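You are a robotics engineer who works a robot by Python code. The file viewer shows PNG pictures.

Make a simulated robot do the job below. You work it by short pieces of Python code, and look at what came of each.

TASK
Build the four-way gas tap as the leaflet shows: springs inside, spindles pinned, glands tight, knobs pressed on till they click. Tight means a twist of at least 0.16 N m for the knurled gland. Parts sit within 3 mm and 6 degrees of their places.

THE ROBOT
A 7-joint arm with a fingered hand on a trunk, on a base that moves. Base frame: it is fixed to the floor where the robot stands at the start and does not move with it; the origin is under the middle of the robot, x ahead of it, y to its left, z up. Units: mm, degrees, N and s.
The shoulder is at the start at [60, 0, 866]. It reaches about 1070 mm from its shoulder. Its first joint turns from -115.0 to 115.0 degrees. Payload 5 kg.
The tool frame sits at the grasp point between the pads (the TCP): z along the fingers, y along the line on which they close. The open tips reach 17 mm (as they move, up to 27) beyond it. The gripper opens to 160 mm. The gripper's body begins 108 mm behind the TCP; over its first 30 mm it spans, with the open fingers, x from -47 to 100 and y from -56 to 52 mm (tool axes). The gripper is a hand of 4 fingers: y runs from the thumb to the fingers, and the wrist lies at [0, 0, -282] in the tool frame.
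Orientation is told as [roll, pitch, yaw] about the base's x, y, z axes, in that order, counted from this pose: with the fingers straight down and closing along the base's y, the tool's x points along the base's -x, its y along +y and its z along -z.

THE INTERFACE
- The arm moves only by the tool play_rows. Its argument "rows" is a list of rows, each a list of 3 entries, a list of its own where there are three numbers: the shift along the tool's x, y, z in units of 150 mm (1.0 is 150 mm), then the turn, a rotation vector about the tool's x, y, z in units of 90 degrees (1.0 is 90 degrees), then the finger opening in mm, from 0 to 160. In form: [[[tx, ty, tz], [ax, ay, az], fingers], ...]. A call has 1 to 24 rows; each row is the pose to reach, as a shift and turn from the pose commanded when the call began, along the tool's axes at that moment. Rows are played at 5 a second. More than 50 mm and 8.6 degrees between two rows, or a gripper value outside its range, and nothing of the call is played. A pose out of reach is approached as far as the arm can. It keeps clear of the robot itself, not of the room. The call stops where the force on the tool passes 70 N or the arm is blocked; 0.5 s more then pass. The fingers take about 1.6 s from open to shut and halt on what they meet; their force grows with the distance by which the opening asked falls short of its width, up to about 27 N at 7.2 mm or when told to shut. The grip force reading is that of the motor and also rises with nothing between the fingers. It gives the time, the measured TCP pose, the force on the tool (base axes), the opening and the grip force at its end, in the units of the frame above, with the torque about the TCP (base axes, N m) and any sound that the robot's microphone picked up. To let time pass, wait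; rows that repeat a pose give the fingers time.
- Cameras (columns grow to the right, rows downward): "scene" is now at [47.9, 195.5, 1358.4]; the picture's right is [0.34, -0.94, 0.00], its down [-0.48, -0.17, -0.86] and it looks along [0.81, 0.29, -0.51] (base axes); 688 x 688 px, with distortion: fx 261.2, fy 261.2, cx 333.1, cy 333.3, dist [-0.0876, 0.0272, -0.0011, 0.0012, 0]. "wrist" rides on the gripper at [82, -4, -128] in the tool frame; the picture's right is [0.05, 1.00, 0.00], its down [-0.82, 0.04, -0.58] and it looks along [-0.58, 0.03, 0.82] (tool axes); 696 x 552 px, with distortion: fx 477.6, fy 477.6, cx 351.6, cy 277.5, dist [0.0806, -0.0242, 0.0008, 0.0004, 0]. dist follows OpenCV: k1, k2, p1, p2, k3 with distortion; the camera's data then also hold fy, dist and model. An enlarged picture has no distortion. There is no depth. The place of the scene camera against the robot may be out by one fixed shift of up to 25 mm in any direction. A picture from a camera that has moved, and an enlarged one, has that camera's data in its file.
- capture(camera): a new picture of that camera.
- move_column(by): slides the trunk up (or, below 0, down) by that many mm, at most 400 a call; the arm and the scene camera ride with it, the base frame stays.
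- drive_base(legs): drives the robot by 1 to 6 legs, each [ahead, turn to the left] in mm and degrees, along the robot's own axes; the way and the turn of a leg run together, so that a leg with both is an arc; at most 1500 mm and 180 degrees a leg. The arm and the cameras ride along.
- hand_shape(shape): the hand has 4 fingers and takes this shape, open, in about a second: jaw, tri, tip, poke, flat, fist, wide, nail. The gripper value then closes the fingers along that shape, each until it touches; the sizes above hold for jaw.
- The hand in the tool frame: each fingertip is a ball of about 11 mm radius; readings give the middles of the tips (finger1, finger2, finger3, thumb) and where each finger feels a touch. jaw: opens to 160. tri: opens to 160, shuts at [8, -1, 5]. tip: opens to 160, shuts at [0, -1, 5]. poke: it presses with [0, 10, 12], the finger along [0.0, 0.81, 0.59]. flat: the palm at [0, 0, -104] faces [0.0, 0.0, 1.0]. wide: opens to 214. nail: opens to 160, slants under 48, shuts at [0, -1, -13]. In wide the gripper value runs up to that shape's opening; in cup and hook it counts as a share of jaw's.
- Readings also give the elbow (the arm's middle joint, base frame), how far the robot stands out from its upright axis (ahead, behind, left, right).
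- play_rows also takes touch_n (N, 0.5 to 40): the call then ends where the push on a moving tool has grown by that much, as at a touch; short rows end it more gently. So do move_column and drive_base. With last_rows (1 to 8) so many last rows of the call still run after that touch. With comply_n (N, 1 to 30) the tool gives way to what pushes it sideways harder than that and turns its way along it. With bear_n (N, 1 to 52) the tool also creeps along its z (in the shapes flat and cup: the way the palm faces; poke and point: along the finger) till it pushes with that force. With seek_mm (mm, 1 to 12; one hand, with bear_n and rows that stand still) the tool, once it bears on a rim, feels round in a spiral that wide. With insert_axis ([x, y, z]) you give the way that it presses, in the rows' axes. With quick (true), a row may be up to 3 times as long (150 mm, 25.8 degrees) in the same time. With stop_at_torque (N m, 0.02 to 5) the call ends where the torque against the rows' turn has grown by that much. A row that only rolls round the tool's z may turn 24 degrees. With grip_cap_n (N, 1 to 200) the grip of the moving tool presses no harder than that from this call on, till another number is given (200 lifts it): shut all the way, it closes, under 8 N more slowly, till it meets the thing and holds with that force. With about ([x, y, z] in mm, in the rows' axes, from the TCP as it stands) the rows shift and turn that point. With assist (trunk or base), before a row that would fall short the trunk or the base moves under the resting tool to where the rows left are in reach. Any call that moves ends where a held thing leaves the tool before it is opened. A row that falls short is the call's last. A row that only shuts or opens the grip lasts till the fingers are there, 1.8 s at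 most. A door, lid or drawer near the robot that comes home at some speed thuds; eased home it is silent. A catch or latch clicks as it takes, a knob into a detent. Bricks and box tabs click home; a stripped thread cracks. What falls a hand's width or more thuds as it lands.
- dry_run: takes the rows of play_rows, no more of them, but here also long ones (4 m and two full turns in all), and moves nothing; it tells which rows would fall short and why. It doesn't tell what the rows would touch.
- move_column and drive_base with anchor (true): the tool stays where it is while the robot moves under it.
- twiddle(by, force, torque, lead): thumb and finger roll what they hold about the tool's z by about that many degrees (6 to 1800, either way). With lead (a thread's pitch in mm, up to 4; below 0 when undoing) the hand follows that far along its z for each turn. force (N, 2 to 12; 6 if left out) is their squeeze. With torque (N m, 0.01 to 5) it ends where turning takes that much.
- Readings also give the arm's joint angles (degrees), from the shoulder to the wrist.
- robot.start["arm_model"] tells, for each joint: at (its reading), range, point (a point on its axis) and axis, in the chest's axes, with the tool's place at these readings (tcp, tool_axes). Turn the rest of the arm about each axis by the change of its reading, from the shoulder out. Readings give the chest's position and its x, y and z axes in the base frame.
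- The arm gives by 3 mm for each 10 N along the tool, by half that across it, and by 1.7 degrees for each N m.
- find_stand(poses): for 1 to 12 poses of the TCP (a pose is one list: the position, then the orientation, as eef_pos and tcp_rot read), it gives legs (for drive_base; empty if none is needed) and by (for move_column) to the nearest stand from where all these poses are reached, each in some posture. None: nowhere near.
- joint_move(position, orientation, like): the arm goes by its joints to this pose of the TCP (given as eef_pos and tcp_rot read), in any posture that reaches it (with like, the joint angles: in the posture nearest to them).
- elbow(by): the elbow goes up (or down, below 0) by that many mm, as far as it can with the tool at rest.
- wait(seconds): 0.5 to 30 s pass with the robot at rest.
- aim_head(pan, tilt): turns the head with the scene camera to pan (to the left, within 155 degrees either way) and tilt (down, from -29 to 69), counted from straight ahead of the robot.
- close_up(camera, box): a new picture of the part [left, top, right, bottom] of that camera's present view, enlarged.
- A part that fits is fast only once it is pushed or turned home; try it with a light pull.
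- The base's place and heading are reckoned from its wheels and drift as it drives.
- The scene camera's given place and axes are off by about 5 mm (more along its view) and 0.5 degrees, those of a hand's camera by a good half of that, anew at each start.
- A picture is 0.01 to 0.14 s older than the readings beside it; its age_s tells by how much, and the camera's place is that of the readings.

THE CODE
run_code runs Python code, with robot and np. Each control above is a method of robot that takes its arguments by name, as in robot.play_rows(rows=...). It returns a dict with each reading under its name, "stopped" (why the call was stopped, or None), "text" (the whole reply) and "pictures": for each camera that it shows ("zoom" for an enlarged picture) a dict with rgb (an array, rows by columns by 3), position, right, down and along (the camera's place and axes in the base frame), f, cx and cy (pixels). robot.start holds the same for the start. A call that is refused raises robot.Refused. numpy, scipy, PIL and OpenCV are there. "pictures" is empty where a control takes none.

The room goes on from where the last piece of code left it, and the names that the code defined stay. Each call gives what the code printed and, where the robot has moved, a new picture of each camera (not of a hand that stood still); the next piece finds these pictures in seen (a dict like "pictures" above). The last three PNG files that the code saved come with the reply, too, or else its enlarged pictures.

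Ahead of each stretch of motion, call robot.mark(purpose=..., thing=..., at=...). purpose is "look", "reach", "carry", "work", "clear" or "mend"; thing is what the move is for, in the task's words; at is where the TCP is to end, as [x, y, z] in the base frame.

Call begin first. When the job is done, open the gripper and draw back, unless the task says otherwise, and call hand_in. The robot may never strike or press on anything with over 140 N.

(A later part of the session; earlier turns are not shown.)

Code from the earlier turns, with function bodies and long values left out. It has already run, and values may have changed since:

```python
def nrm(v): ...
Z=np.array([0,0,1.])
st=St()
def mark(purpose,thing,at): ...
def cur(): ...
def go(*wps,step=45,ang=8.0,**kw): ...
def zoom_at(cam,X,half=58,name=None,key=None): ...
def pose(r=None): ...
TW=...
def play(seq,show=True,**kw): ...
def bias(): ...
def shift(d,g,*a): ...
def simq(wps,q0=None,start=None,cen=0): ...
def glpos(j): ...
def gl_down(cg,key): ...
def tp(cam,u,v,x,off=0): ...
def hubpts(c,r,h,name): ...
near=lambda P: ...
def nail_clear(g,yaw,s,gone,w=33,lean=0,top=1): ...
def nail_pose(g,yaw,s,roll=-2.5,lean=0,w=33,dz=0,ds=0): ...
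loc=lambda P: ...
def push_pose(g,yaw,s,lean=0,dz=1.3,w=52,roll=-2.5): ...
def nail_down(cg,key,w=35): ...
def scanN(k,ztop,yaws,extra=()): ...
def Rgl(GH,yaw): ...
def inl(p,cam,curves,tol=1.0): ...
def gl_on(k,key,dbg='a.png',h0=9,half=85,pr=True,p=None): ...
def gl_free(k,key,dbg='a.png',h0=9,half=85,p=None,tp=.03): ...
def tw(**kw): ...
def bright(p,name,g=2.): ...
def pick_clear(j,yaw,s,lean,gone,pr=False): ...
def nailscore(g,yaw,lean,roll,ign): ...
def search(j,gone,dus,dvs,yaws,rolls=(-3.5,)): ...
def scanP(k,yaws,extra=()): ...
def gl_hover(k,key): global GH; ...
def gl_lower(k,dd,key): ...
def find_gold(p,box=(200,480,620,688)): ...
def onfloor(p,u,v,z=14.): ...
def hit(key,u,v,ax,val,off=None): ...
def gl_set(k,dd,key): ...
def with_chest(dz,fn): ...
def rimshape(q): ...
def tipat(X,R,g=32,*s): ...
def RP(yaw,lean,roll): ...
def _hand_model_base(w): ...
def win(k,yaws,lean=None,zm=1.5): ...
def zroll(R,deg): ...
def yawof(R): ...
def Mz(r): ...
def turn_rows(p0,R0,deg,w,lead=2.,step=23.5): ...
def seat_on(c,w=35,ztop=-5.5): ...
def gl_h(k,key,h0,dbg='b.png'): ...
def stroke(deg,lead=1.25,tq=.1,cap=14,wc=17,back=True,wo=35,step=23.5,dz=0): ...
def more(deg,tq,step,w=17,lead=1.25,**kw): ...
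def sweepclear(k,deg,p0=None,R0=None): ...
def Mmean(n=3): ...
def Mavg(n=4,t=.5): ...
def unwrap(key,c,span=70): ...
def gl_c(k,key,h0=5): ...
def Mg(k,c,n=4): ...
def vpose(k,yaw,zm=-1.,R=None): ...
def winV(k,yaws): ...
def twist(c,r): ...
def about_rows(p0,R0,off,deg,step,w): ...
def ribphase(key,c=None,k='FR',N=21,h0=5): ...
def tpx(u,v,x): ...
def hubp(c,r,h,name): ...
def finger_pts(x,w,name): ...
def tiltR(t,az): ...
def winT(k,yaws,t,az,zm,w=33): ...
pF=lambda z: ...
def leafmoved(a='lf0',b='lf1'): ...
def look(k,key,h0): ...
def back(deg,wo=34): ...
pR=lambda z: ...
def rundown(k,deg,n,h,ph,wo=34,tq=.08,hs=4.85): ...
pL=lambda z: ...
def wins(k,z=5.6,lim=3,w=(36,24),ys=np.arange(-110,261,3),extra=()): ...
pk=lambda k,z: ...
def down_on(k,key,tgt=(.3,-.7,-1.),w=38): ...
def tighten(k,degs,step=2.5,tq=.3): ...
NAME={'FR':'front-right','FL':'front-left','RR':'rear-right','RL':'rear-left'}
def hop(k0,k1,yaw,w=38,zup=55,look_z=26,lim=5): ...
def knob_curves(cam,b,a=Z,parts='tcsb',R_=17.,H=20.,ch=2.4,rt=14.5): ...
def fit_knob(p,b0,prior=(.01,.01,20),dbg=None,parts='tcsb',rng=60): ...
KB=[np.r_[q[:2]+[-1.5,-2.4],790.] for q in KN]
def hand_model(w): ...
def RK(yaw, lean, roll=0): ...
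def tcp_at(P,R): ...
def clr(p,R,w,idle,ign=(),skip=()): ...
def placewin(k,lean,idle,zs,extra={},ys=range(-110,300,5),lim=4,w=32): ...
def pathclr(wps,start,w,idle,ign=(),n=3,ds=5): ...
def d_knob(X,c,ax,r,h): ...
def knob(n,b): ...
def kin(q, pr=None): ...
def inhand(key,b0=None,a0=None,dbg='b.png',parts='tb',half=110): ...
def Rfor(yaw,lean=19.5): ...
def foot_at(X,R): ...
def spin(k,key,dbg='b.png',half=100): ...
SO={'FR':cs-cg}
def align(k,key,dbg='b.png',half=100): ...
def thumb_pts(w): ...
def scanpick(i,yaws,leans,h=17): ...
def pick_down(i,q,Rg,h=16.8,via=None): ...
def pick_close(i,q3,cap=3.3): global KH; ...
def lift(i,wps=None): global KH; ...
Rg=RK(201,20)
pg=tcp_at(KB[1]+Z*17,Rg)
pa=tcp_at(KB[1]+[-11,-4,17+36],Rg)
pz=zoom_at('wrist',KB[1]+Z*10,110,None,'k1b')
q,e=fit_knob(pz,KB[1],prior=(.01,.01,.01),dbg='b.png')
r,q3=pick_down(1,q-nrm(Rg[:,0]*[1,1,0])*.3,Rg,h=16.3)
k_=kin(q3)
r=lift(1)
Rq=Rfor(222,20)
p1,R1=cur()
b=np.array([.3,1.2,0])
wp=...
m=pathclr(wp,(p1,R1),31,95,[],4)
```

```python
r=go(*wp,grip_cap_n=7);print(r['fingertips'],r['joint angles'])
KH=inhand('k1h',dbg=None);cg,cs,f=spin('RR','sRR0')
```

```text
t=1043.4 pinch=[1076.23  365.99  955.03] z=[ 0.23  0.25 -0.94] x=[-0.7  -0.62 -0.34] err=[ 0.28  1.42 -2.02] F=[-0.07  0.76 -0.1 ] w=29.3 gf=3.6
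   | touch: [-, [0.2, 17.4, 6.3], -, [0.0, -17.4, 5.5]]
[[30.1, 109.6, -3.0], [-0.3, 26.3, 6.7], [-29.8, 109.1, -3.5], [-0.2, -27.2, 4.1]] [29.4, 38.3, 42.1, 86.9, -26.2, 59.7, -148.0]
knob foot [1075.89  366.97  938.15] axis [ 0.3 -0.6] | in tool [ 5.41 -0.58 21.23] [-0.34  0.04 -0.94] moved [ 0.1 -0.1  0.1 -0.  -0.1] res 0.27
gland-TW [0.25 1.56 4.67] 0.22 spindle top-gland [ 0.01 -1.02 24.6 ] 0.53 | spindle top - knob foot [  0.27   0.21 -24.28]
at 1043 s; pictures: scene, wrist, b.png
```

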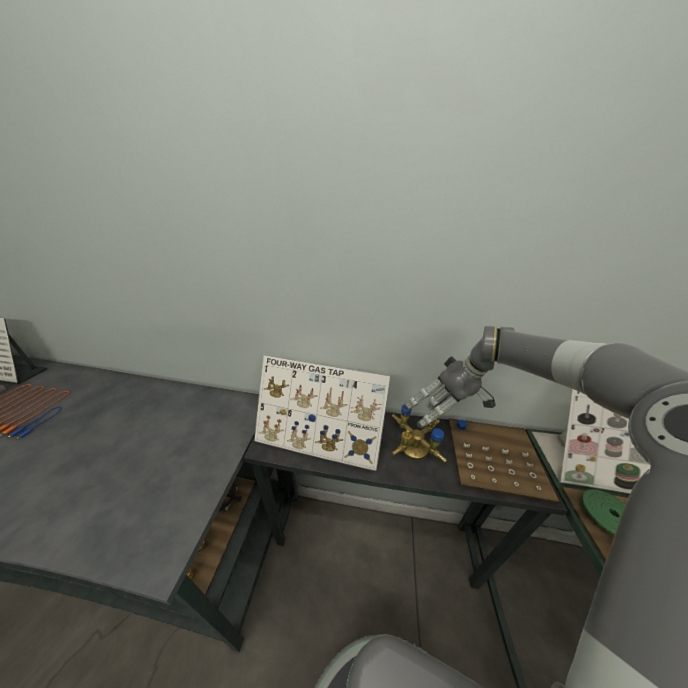

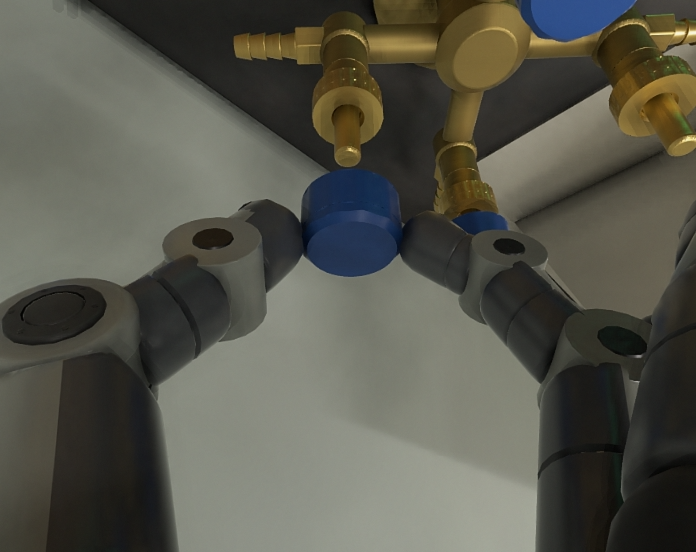

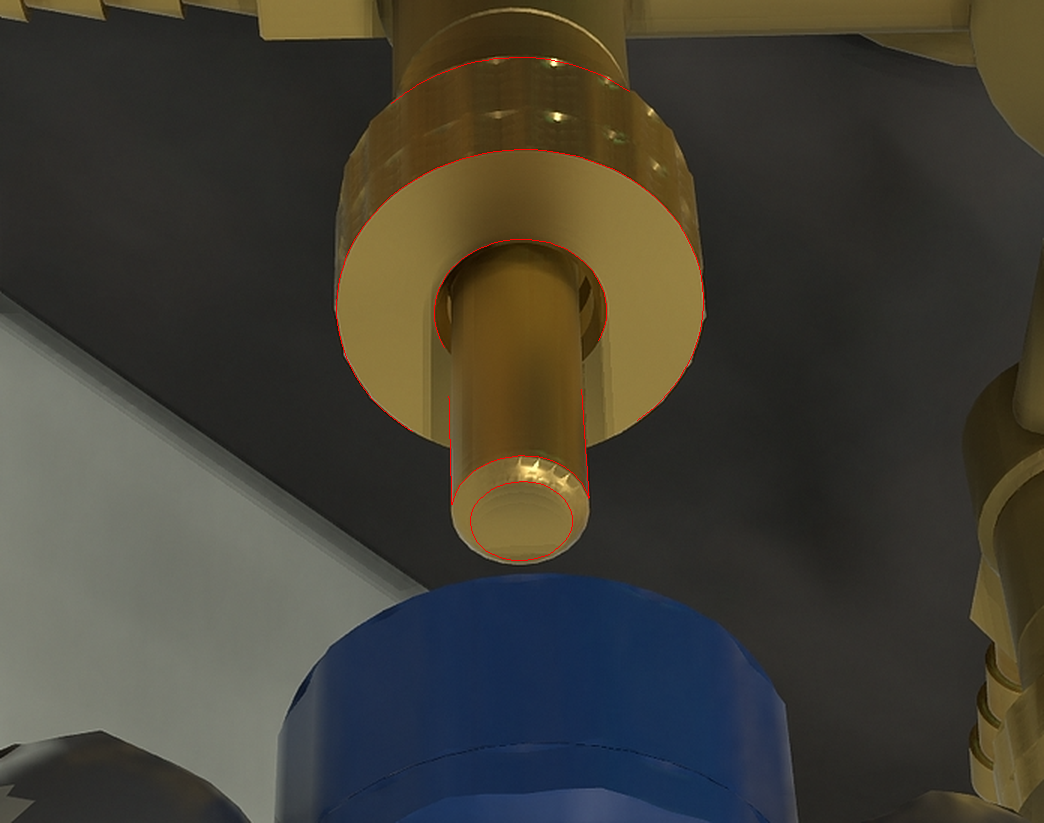

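```python
def put_on(k,i,d,**kw):
    global KH
    r=go(shift(d+Z*12,0,12),shift(d+Z*4,0,8),**kw)
    KH=inhand(f'k{i}i',dbg=None);d=align(k,f's{k}1')
    if np.linalg.norm(d[:2])>2.2 or d[2]>-1: print('check first');return r,d
    r=go(shift(d+Z*min(2,-d[2]-.5),0,1.6),shift(d-Z*13.5,0,2.),touch_n=2.5);print(r.get('heard'))
    KH=inhand(f'k{i}j',dbg=None);d=align(k,f's{k}2');return r,d
SO['RR']=cs-cg
r,d=put_on('RR',1,cs-f,grip_cap_n=7)
```

```text
t=1044.4 pinch=[1075.5   366.72  935.97] z=[ 0.23  0.25 -0.94] x=[-0.7  -0.62 -0.34] err=[-0.74  1.92 -0.81] F=[0.66 0.42 0.7 ] w=29.3 gf=3.2
   | touch: [-, [-0.7, 17.1, 5.5], -, [0.5, -17.0, 5.0]]
knob foot [1075.18  367.74  919.08] axis [ 0.3 -0.7] | in tool [ 5.4  -0.57 21.24] [-0.34  0.04 -0.94] moved [ 0.  -0.  -0.   0.  -0.1] res 0.3
gland-TW [-0.49  1.5   5.13] 0.24 | spindle top - knob foot [ 0.25 -0.61 -4.75] | foot over gland 29.35
t=1046.9 pinch=[1077.75  365.22  917.59] z=[ 0.23  0.26 -0.94] x=[-0.7  -0.62 -0.34] err=[ 1.27  1.03 -0.93] F=[-0.12  2.24  1.2 ] w=29.3 gf=3.0
   | touch: [-, [-0.3, 17.2, 6.2], -, [0.1, -16.7, 5.6]]
None
knob foot [1077.55  366.87  901.12] axis [-0.2 -1.2] | in tool [ 4.79 -0.21 21.04] [-0.33  0.04 -0.94] moved [-0.   0.5  0.4 -0.6  0.1] res 0.24
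gland-TW [1.17 0.52 4.65] 0.24 | spindle top - knob foot [-0.46 -0.72 12.73] | foot over gland 11.87
at 1047 s; pictures: scene, wrist, b.png
```

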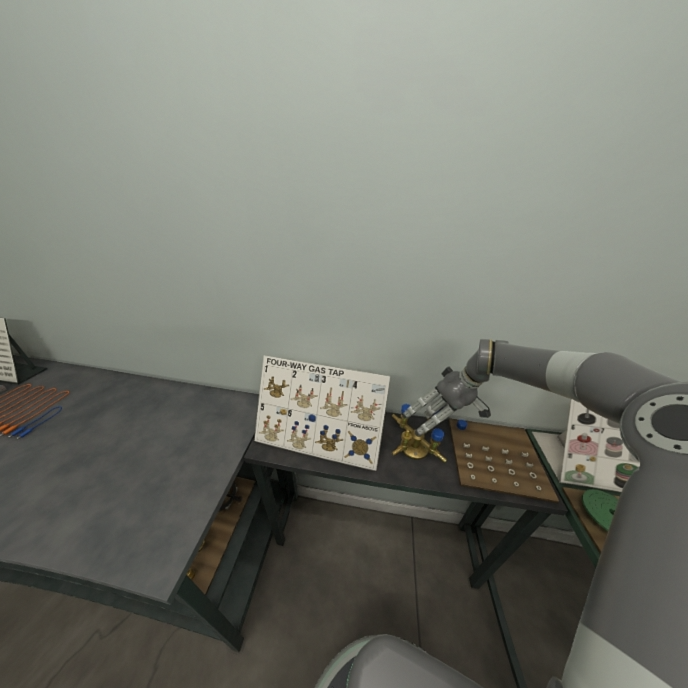

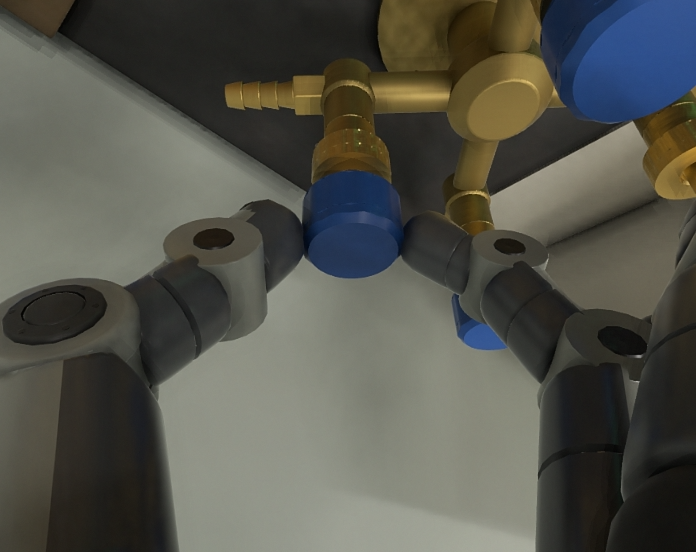

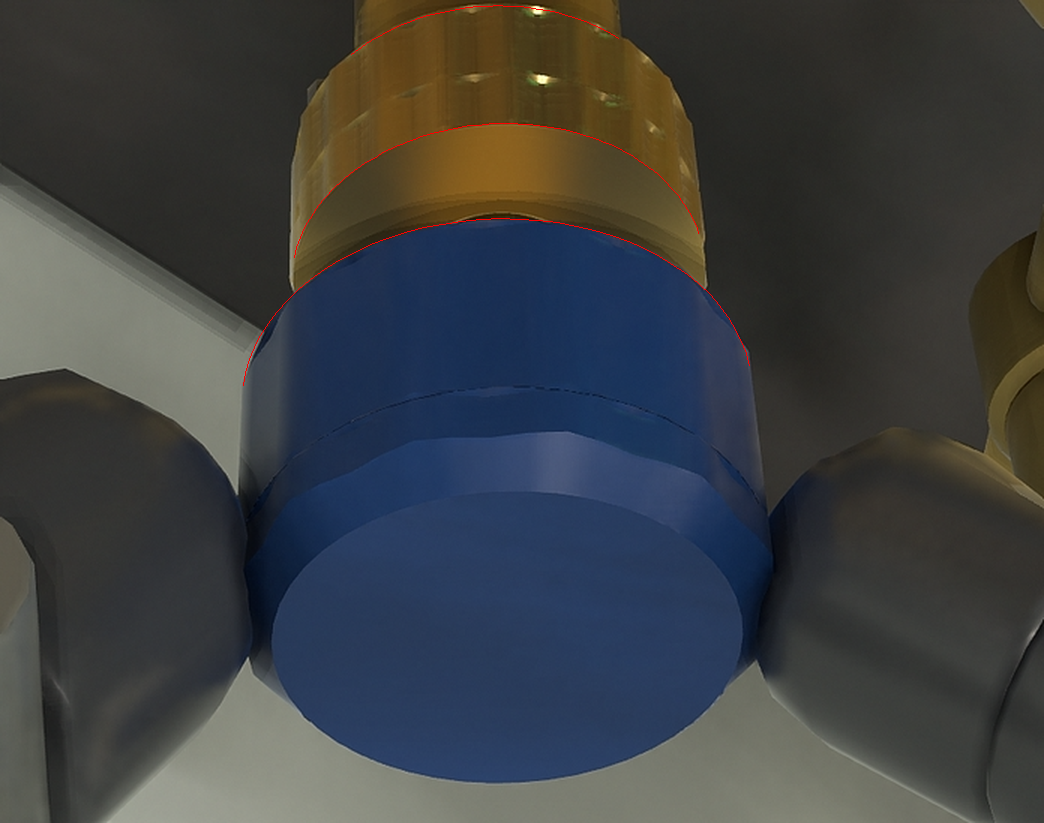

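```python
def press_home(k,i,lat=np.zeros(3)):
    global KH
    mark('work',NAME[k]+' knob: press it on till it clicks',cur()[0]-Z*2)
    p1,R1=cur()
    r=play([(p1,R1,0),(p1,R1,0)],grip_cap_n=200,show=False);print('grip',r['finger_force'],r['force'],r.get('heard'),r['fingertips'][0])
    if r['finger_force']<15: return r
    r=go(shift(lat-Z*7.5,0,1.25),touch_n=13)
    KH=inhand(f'k{i}k',dbg=None);align(k,f's{k}3');return r
def pull_check(k,i):
    global KH
    mark('work',NAME[k]+' knob: light pull to check that it holds',cur()[0]+Z*8)
    p1,R1=cur();u=max(st.r['force'][2],0)*.42
    r=play([(p1+Z*z,R1,0) for z in (u/2,u,u+.9,u+1.8,u+2.6,u+2.6,u+2.6)],show=False);print('pull',r['force'],r.get('mean force'),r.get('heard'),r['stopped'])
    KH=inhand(f'k{i}l',dbg=None);align(k,f's{k}4');return r
r=press_home('RR',1,np.array([-.3,.4,0]))
if r.get('heard')=='snap': r=pull_check('RR',1)
```

```text
grip 11.8 [-0.1, 1.9, 0.7] None [30.3, 105.3, -0.2]
at 1048 s; pictures: scene, wrist
```

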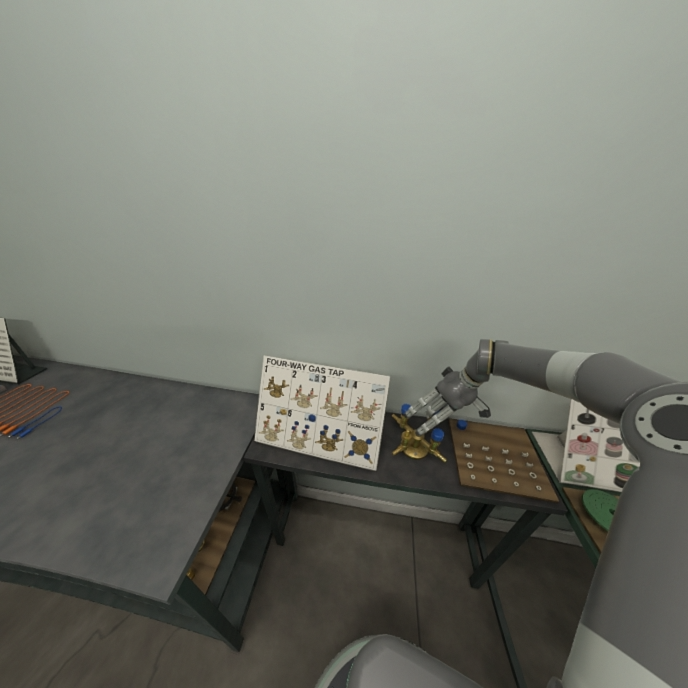

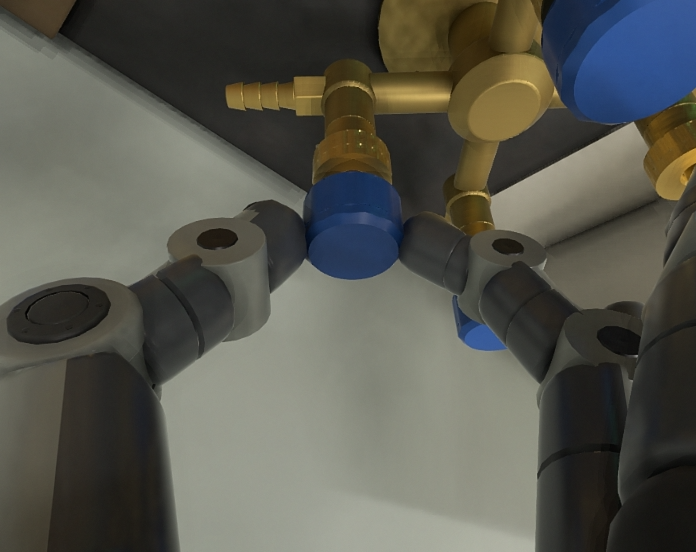

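```python
r=go(shift(np.array([-.3,.4,-7.5]),0,1.25),touch_n=13)
KH=inhand('k1k',dbg=None);align('RR','sRR3')
if r.get('heard')=='snap': r=pull_check('RR',1)
```

```text
t=1049.4 pinch=[1077.21  365.13  914.51] z=[ 0.24  0.25 -0.94] x=[-0.7  -0.62 -0.35] err=[0.99 0.54 3.47] F=[ 2.19  2.23 11.2 ] w=28.7 gf=26.6
   | touch: [-, [0.6, 18.0, 6.6], -, [-0.3, -15.3, 4.1]]
   | heard: snap
knob foot [1076.79  366.91  899.78] axis [-0.  -0.4] | in tool [ 4.34  0.23 19.37] [-0.34  0.04 -0.94] moved [-0.2  0.4  1.7  0.9  0. ] res 0.3
gland-TW [ 0.6  -0.    4.13] 0.24 | spindle top - knob foot [-0.28 -1.29 13.55] | foot over gland 11.05
pull [0.2, 0.7, -1.3] [-0.2, 0.8, -1.25] None None
knob foot [1075.79  367.15  900.7 ] axis [-0.1 -0.4] | in tool [ 4.63 -0.15 20.76] [-0.34  0.04 -0.94] moved [ 0.3 -0.1 -1.4 -0.3  0.2] res 0.25
gland-TW [-0.51  0.13  5.21] 0.25 | spindle top - knob foot [-0.38 -1.4  13.7 ] | foot over gland 10.9
at 1051 s; pictures: scene, wrist, b.png
```

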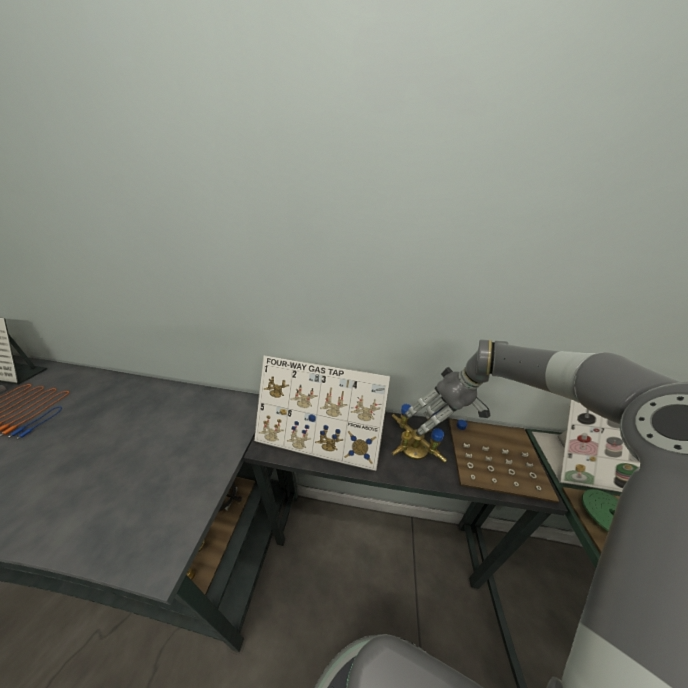

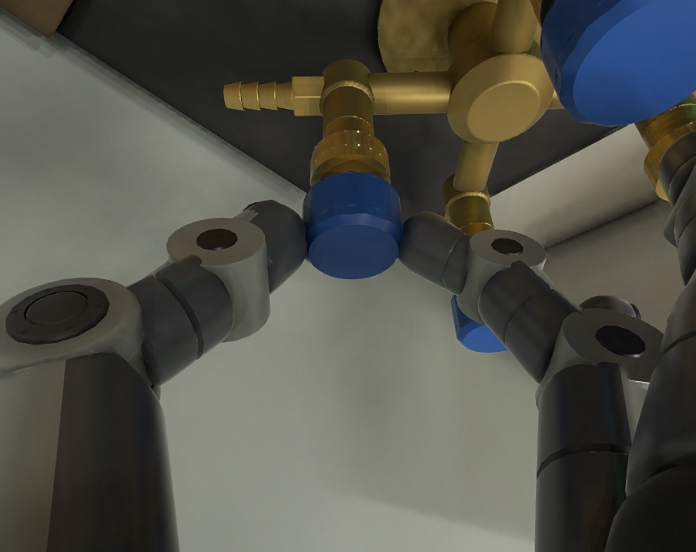

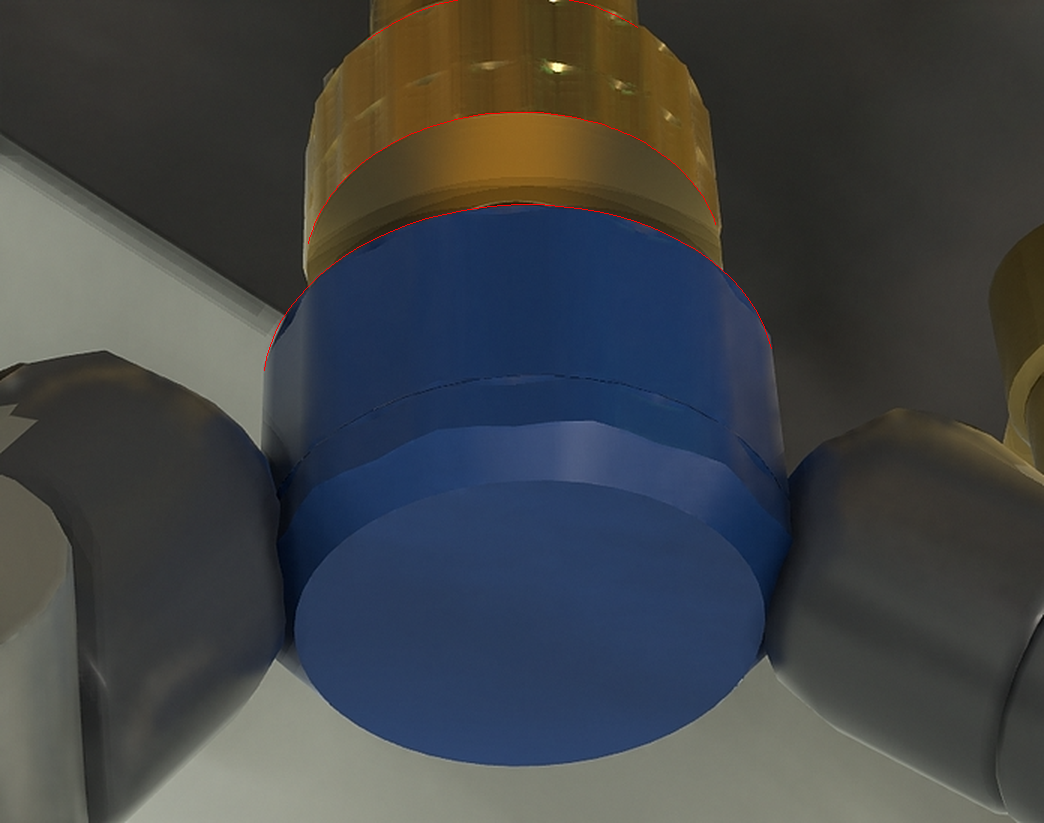

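```python
p1,R1=cur();r=play([(p1+Z*1.4,R1,0)]*3,show=False);print(r['force'],r.get('mean force'),r.get('heard'))
KH=inhand('k1m',dbg=None);align('RR','sRR5',dbg=None)
knob('KRR',TW['RR']+Z*15.5)
KB[0]=np.r_[KB[0][:2]+[-.8,0],790];knob('knob0',KB[0]);print(KB[0])
res=[]
for off in(0,4,8):
  w=40+2*off
  best=[]
  for yaw in range(194,203):
    for lean in(20,22,24):
      for dx in(0,):
        R=RK(yaw,lean);y=nrm(R[:,1]*[1,1,0]);x=nrm(R[:,0]*[1,1,0]);pg=tcp_at(KB[0]-y*off+Z*17,R)
        a=min(clr(pg+(x*.33+Z)*z,R,w,125,['knob0'])[0] for z in(0,6,12,18,24,30,36));b=min(clr(pg+(x*.33+Z)*z,R,30,110,['knob0'])[0] for z in(0,6,12,18,24,30,36))
        best.append((min(a[0],b[0]),yaw,lean,a,b))
  best.sort(reverse=True);print(off);[print('  ',a) for a in best[:3]]
```

```text
[-0.9, -0.7, -5.5] [-1.12, -0.43, -4.88] None
knob foot [1075.9   367.22  900.61] axis [-0.1 -0.3] | in tool [ 4.69 -0.18 21.05] [-0.34  0.04 -0.94] moved [ 0.   0.  -0.3 -0.   0.1] res 0.3
gland-TW [-0.49  0.12  5.2 ] 0.23 | spindle top - knob foot [-0.47 -1.47 13.79] | foot over gland 10.81
[1141.5   236.03  790.  ]
0
   (2.5, 198, 20, (2.9, 'towbRR', 'f1'), (2.5, 'nozRR', 'f3'))
   (2.0, 197, 24, (2.0, 'towbRR', 'f1'), (2.4, 'nozRR', 'f3'))
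   (1.7, 198, 22, (3.3, 'towbRR', 'f1'), (1.7, 'nozRR', 'f3'))
4
   (4.4, 197, 20, (4.4, 'towbRR', 'f1'), (4.4, 'nozRR', 'f3'))
   (3.8, 197, 22, (4.7, 'towbRR', 'f1'), (3.8, 'nozRR', 'f3'))
   (3.6, 196, 24, (3.6, 'towbRR', 'f1'), (4.7, 'nozRR', 'f3'))
8
   (5.4, 196, 22, (5.4, 'nozRR', 'f3'), (6.0, 'nozRR', 'f3'))
   (5.4, 195, 24, (5.4, 'nutRR', 'f1'), (7.0, 'nozRR', 'f3'))
   (4.7, 195, 22, (4.7, 'nutRR', 'f1'), (7.7, 'nozRR', 'f3'))
at 1052 s; pictures: scene, wrist, 2284_zoom.png, 2286_zoom.png
```

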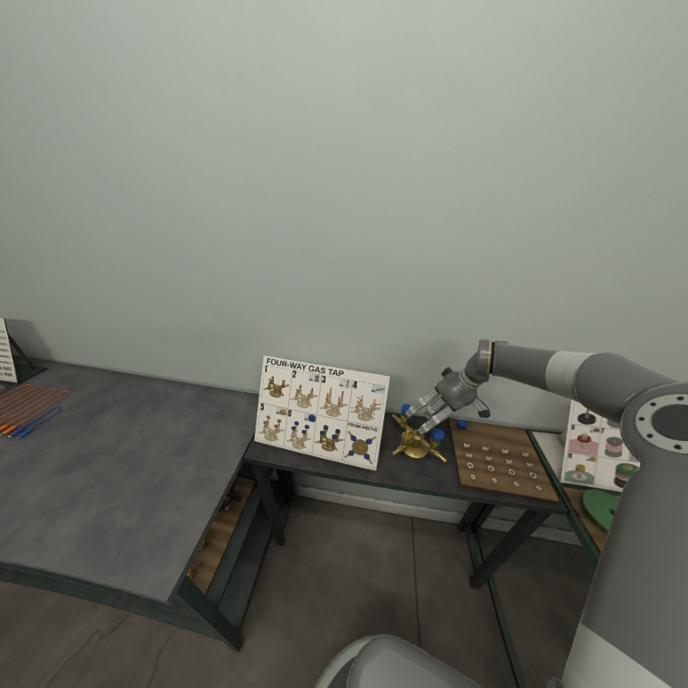

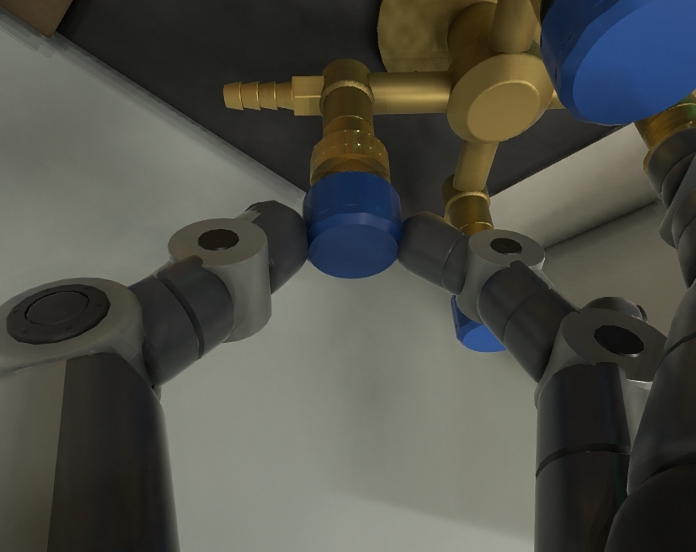

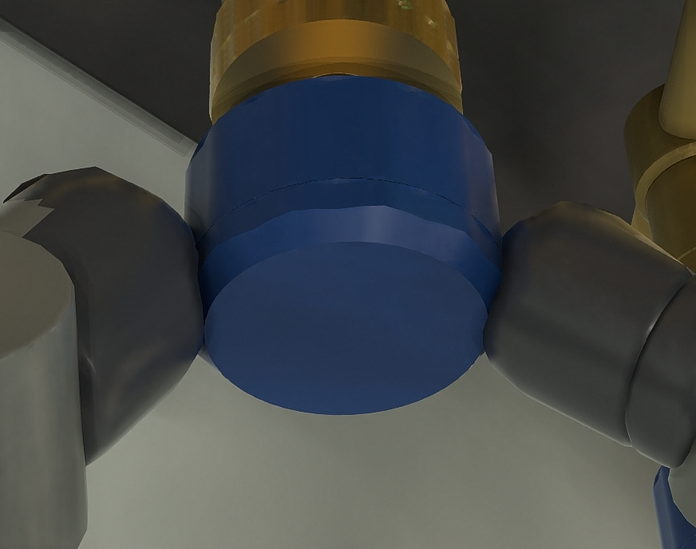

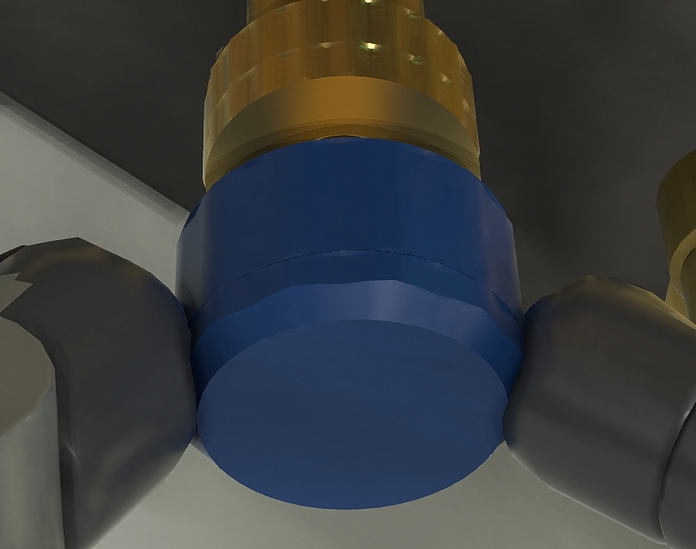

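```python
Rg=RK(197,20.5);y=nrm(Rg[:,1]*[1,1,0]);x=nrm(Rg[:,0]*[1,1,0]);b=np.array([0,1.5,-1.])
pg=tcp_at(KB[0]-y*4+Z*17,Rg);pa=pg+x*12+Z*36
p1,R1=cur()
wp=[(p1-R1[:,2]*14,R1,42,14),(p1-R1[:,2]*38+Z*4,R1,42,28),(np.array([1088,275,960]),RK(211,20),46),(np.array([1112,212,925]),RK(200,20.5),48),(pa+x*4-y*12+Z*26,Rg,48,28),(pa-y*4,Rg,48,15)]
m=pathclr(wp[2:],wp[1][:2],48,125,[],5);print(m,pathclr(wp[:2],(p1,R1),42,125,[],3));print(pathclr([(pg,Rg,48)],(pa-y*4,Rg),48,125,[],5));print(simq(wp)[0][-1].round())
assert m[0][0]>8
wp=wp[:4]+[(a[0]-b,)+a[1:] for a in wp[4:]]
mark('clear','rear-right knob',wp[1][0])
r=play([(p1,R1,42)],grip_cap_n=25,show=False);print(r['force'],r.get('heard'))
mark('reach','knob',pg)
r=go(*wp);print(r.get('heard'))
pz=zoom_at('wrist',KB[0]+Z*10,110,None,'k0b');q,e=fit_knob(pz,KB[0],prior=(.01,.01,.01),dbg='b.png');print(q,e,KB[0],kin(q))
ps=zoom_at('scene',TW['RR']+[10,-50,-40],35,'a.png','tap2');
```

```text
[(10.7, 'KRR', 'f3nail'), (12.7, 'towbRR', 'f1nail'), (14.2, 'towRR', 'f1nail'), (16.4, 'wall', 'box'), (16.5, 'GRR', 'f1')] [(2.6, 'KRR', 'f2tip'), (15.3, 'SRR', 'f2tip'), (20.9, 'SFL', 'f1')]
[(2.5, 'knob0', 'f2tip'), (4.9, 'towbRR', 'f1'), (5.6, 'nozRR', 'f3'), (6.2, 'wall', 'box'), (7.1, 'nutRR', 'f1')]
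[  28.   50.   30.   79.  -26.   46. -130.]
[0.2, 0.5, -0.4] None
t=1057.2 pinch=[1132.06  223.81  842.76] z=[ 0.33  0.12 -0.93] x=[-0.89 -0.27 -0.36] err=[-0.56  0.84 -1.23] F=[ 0.06 -0.13  0.9 ] w=47.0 gf=0.0
None
[1141.94  236.17  790.79] 0.4823409507413291 [1141.5   236.03  790.  ] [-13.18   8.25 -51.99]
at 1057 s; pictures: scene, wrist, b.png, a.png
```

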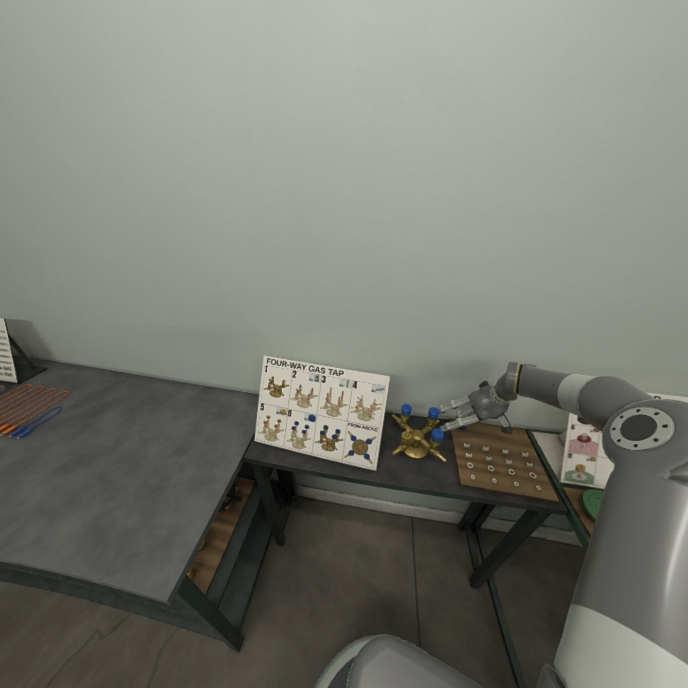

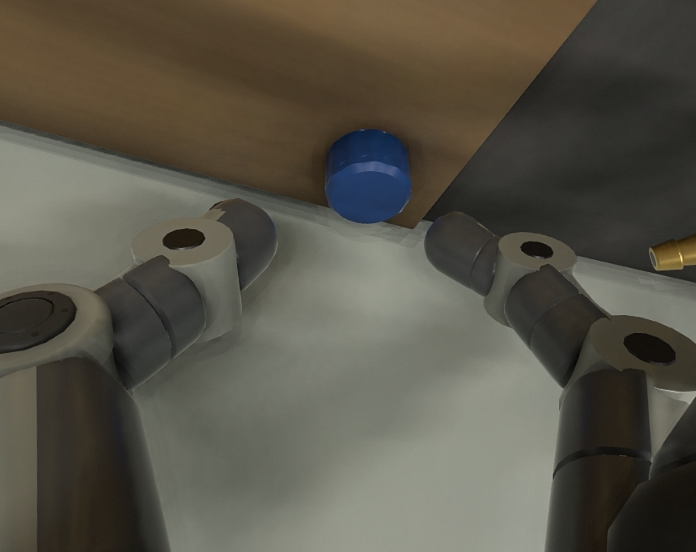

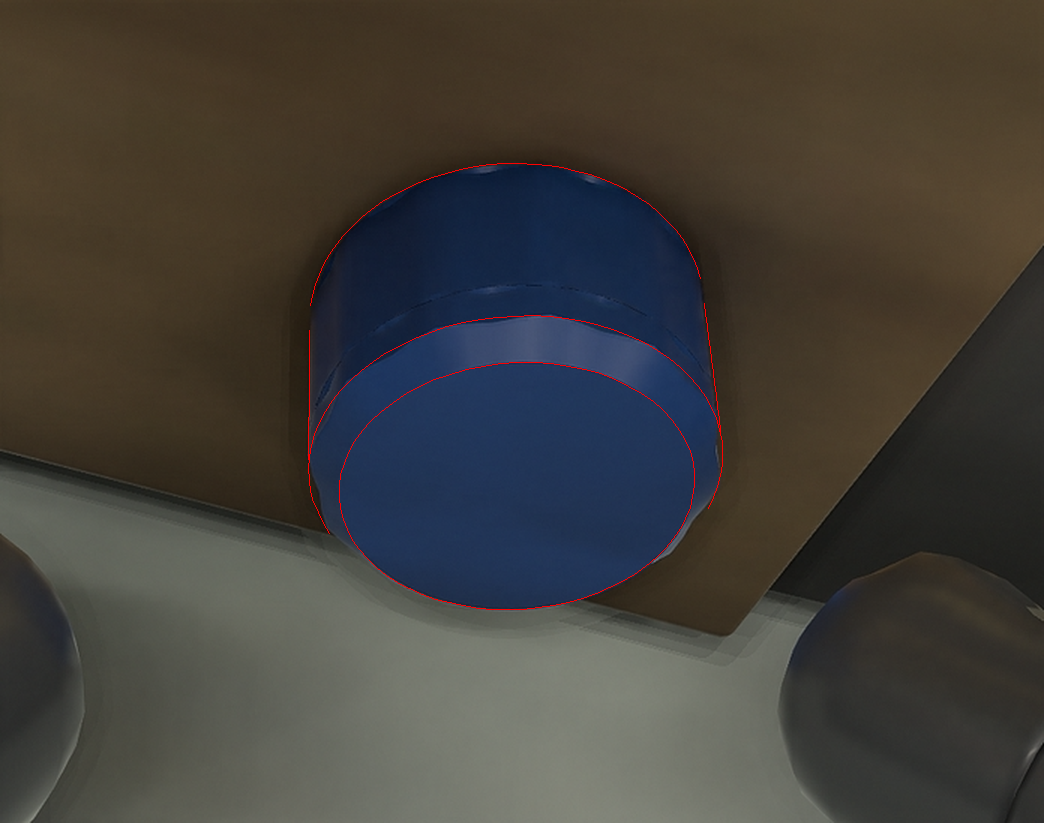

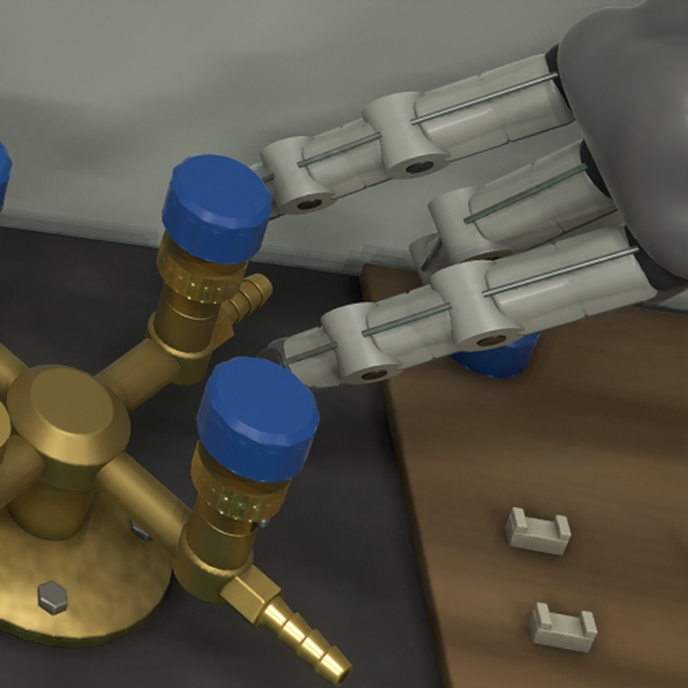

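```python
b=bias();q_=q-y*3.6+x*.2;h=16.5
wp=[(tcp_at(q_+x*7.5+Z*(h+23),Rg)-b,Rg,48,7),(tcp_at(q_+x*2+Z*(h+6),Rg)-b,Rg,48,6),(tcp_at(q_+Z*h,Rg)-b,Rg,48,3)]
r=go(*wp,touch_n=2.2)
pz=zoom_at('wrist',q+Z*10,110,None,'k0c');q3,e=fit_knob(pz,q,prior=(.01,.01,.01),parts='tb',dbg='b.png');k_=kin(q3);print(q3,round(e,2),k_,r.get('touch'))
```

```text
t=1059.6 pinch=[1144.74  232.31  806.24] z=[ 0.34  0.12 -0.93] x=[-0.89 -0.27 -0.36] err=[ 1.15  0.93 -2.28] F=[-0.6   0.41  1.  ] w=47.0 gf=0.0
   | touch: [-, -, -, [7.9, -41.3, 18.0]]
[1142.82  236.12  789.6 ] 0.45 [  0.67   3.72 -16.65] [None, None, None, [7.9, -41.3, 18.0]]
at 1060 s; pictures: scene, wrist, b.png
```

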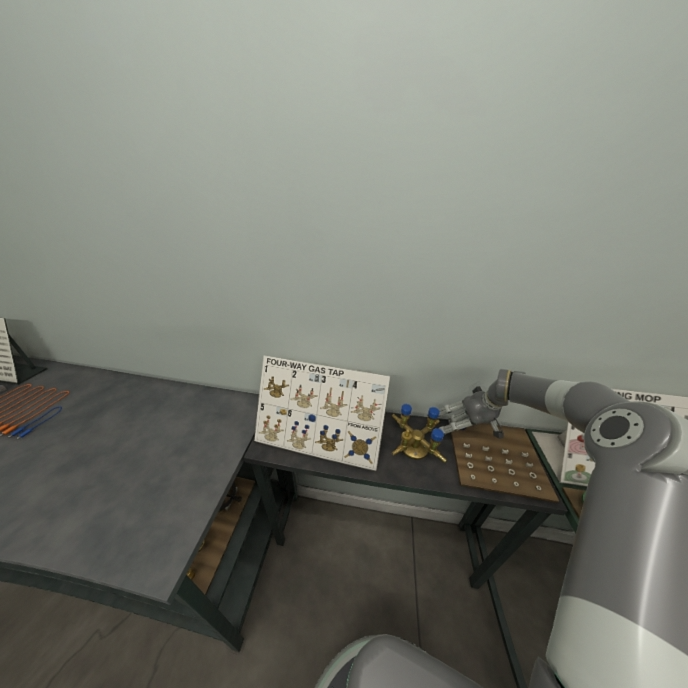

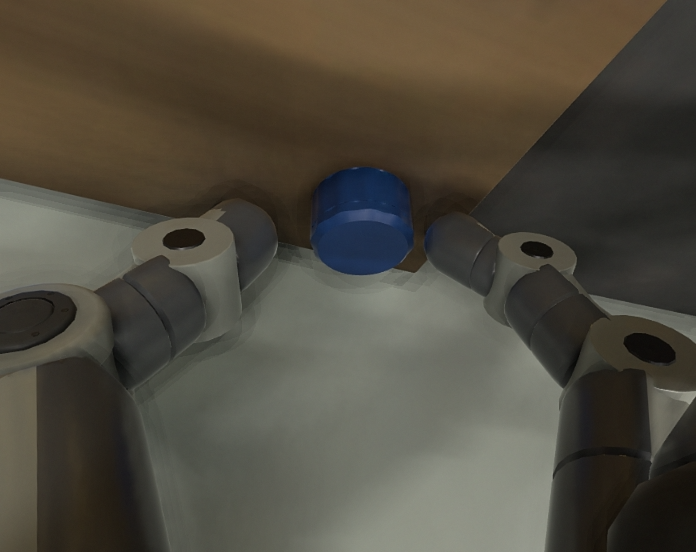

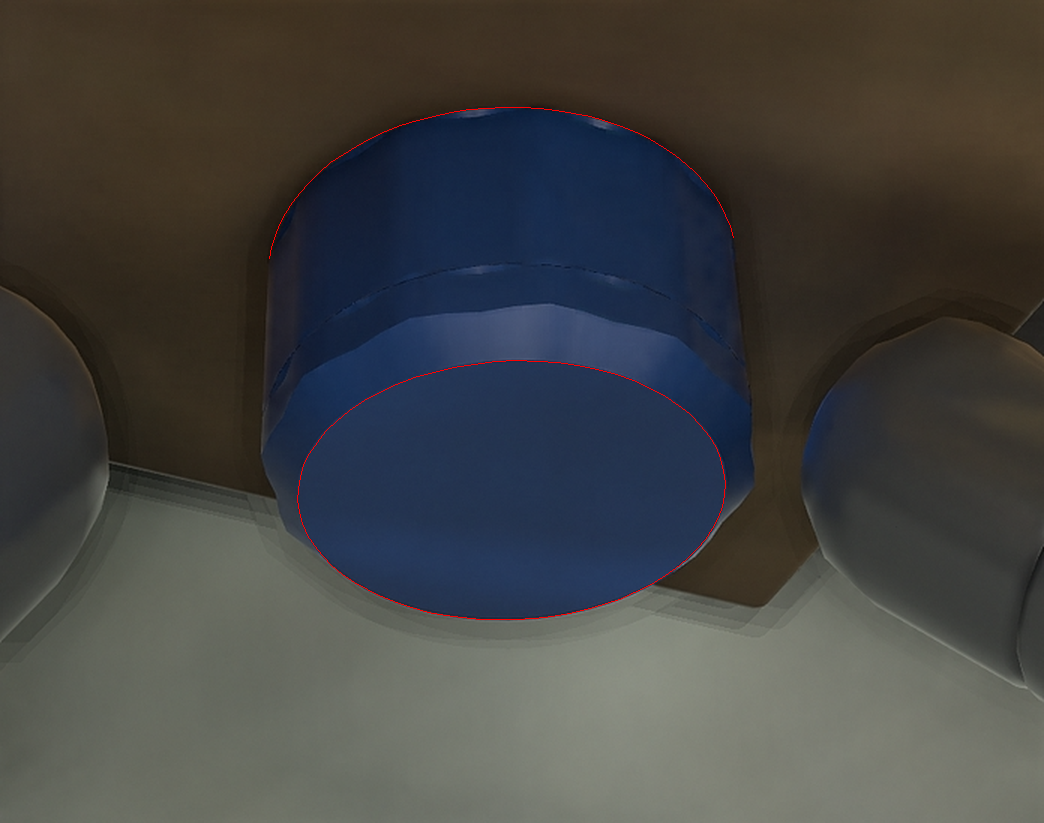

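```python
p1,R1=cur();p1=p1+Z*.5+x*.5
r=play([(p1,R1,48),(p1,R1,0),(p1,R1,0)],grip_cap_n=3.3,show=False);print(r['grip_width'],r['finger_force'],r['force'],r['fingertips'],r.get('touch'),r['stopped'])
pz=zoom_at('wrist',q+Z*10,110,None,'k0d');q4,e=fit_knob(pz,q3-y*3,prior=(.01,.01,.01),parts='tb')
KH=inhand('k0e',q4,Z);print(kin(pose()[0]+pose()[1]@KH[0]))
p1,R1=cur()
wl=[(p1+x*2-y*1+Z*8,R1,0,5),(p1+x*9-y*10+Z*30,R1,0,12),(p1+x*14-y*20+Z*52,R1,0,15)]
print(pathclr([(a[0]+bias(),)+a[1:] for a in wl],pose(),31,108,['knob0'],4))
```

```text
30.7 3.3 [-0.7, 0.2, -0.7] [[29.3, 113.0, -5.9], [0.0, 24.1, 6.2], [-30.2, 114.6, -7.4], [0.3, -29.1, 3.7]] [None, [1.1, 15.0, 6.3], None, [0.5, -17.4, 4.0]] None
knob foot [1142.99  232.68  790.54] axis [-0.  -1.3] | in tool [ 6.84 -1.61 21.04] [-0.35  0.01 -0.94] moved [ 0.1 -0.1 -0.2 -0.4 -1.2] res 0.27
[  0.75  -0.83 -17.28]
[(6.2, 'wall', 'box'), (6.6, 'nozRR', 'f3'), (13.7, 'table', 'f1nail'), (15.4, 'nutRR', 'f1')]
at 1061 s; pictures: scene, wrist, b.png
```

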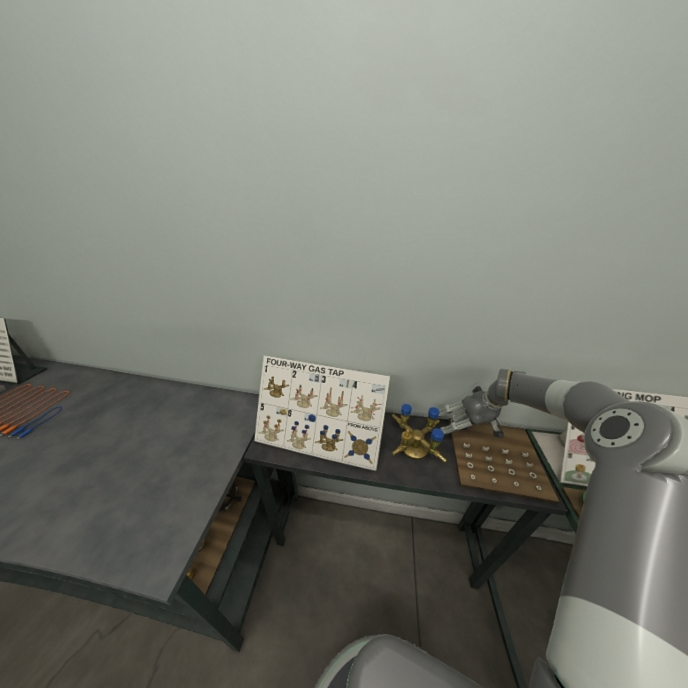

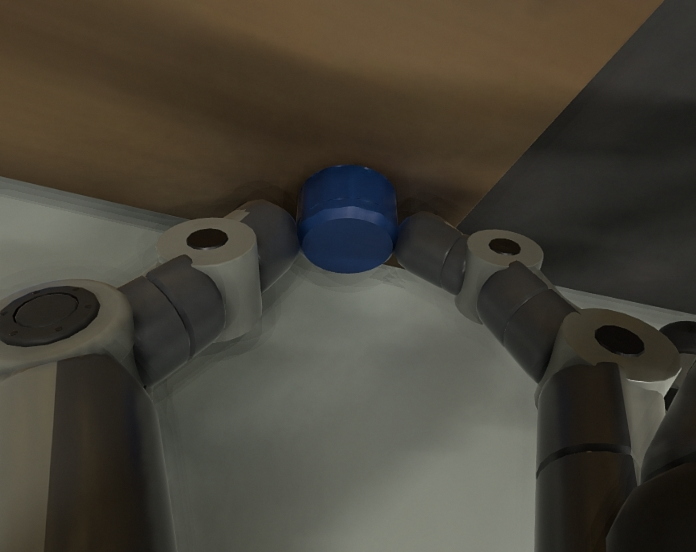

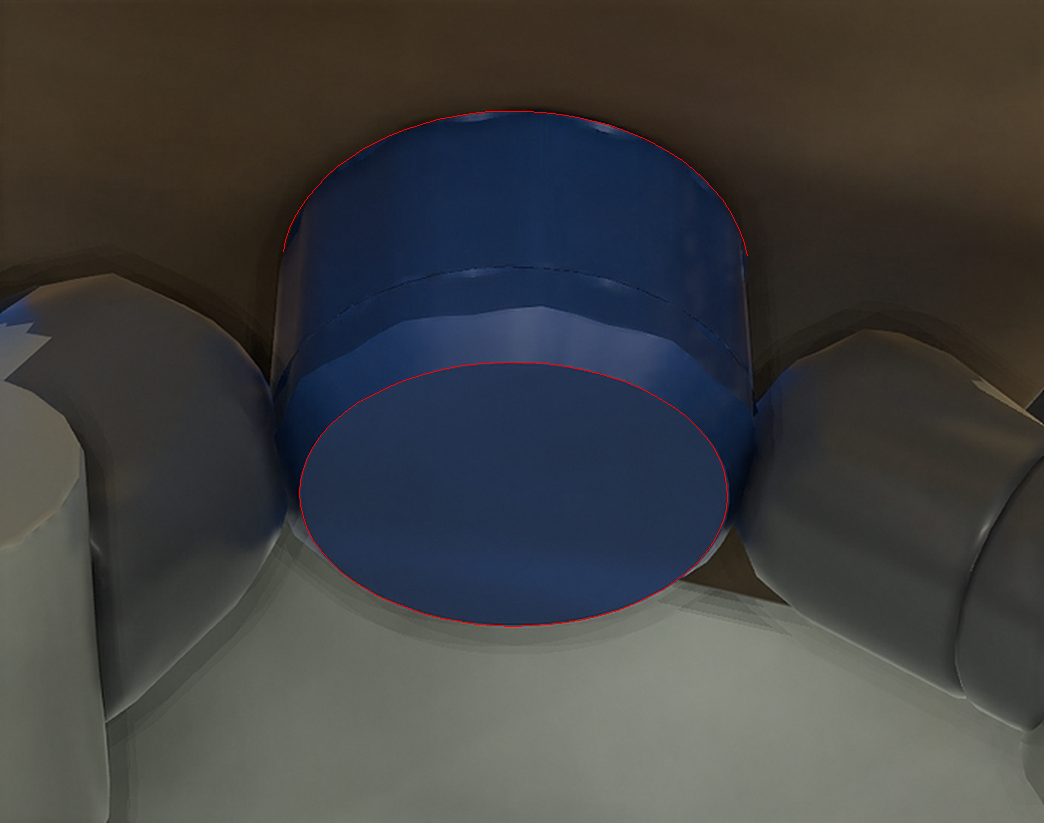

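```python
mark('carry','knob',tcp_at(TW['FL']+Z*33,RK(226,20.5)))
r=lift(0,wl)
Rq=Rfor(226,20.5);p1,R1=cur();b=np.array([.3,1.2,0])
wp=[(np.array([1122,212,915]),RK(200,20.5),0,28),(np.array([1095,255,975]),RK(208,20.5),0,33),(np.array([1035,360,985]),RK(220,20.5),0,35),(foot_at(TW['FL']+[8,-20,29.5+36],Rq)-b,Rq,0,28),(foot_at(TW['FL']+Z*(29.5+26),Rq)-b,Rq,0,12)]
m=pathclr(wp,(p1,R1),31,95,[],4);print(m,pathclr(wp,(p1,R1),31,110,[],2),simq(wp)[0][-1].round())
print([clr(foot_at(TW['FL']+Z*13,Rq),Rq,w,idle,['SFL','GFL'])[:2] for w,idle in((30,95),(42,125))])
```

```text
[(6.0, 'wall', 'box'), (6.2, 'nozRR', 'f3'), (14.8, 'table', 'f1nail')]
t=1063.1 pinch=[1136.53  209.69  858.81] z=[ 0.33  0.12 -0.93] x=[-0.89 -0.27 -0.36] err=[ 0.75  1.59 -2.21] F=[-0.1   0.35 -0.1 ] w=30.6 gf=3.0
   | touch: [-, [0.4, 15.9, 7.2], -, [-0.6, -18.3, 4.3]]
[[30.3, 109.4, -3.9], [0.0, 24.1, 6.2], [-30.5, 110.1, -4.3], [0.3, -29.1, 3.7]]
knob foot [1135.89  209.27  841.55] axis [-0.4 -0.7] | in tool [ 6.84 -1.5  21.04] [-0.35  0.03 -0.94] moved [-0.1  0.3  0.  -0.1  0.7] res 0.26
[(13.3, 'wall', 'box'), (27.9, 'KRR', 'f3nail'), (32.8, 'nozRR', 'f3nail'), (32.9, 'KFR', 'f1nail')] [(13.3, 'wall', 'box'), (22.4, 'KRR', 'f3nail')] [  32.   26.   49.  107.  -19.   48. -142.]
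[[(21.4, 'towFL', 'f2nail'), (29.4, 'pinFL', 'f2nail')], [(25.6, 'towFL', 'thumbtip'), (30.1, 'KFR', 'thumbhub')]]
at 1063 s; pictures: scene, wrist, b.png
```

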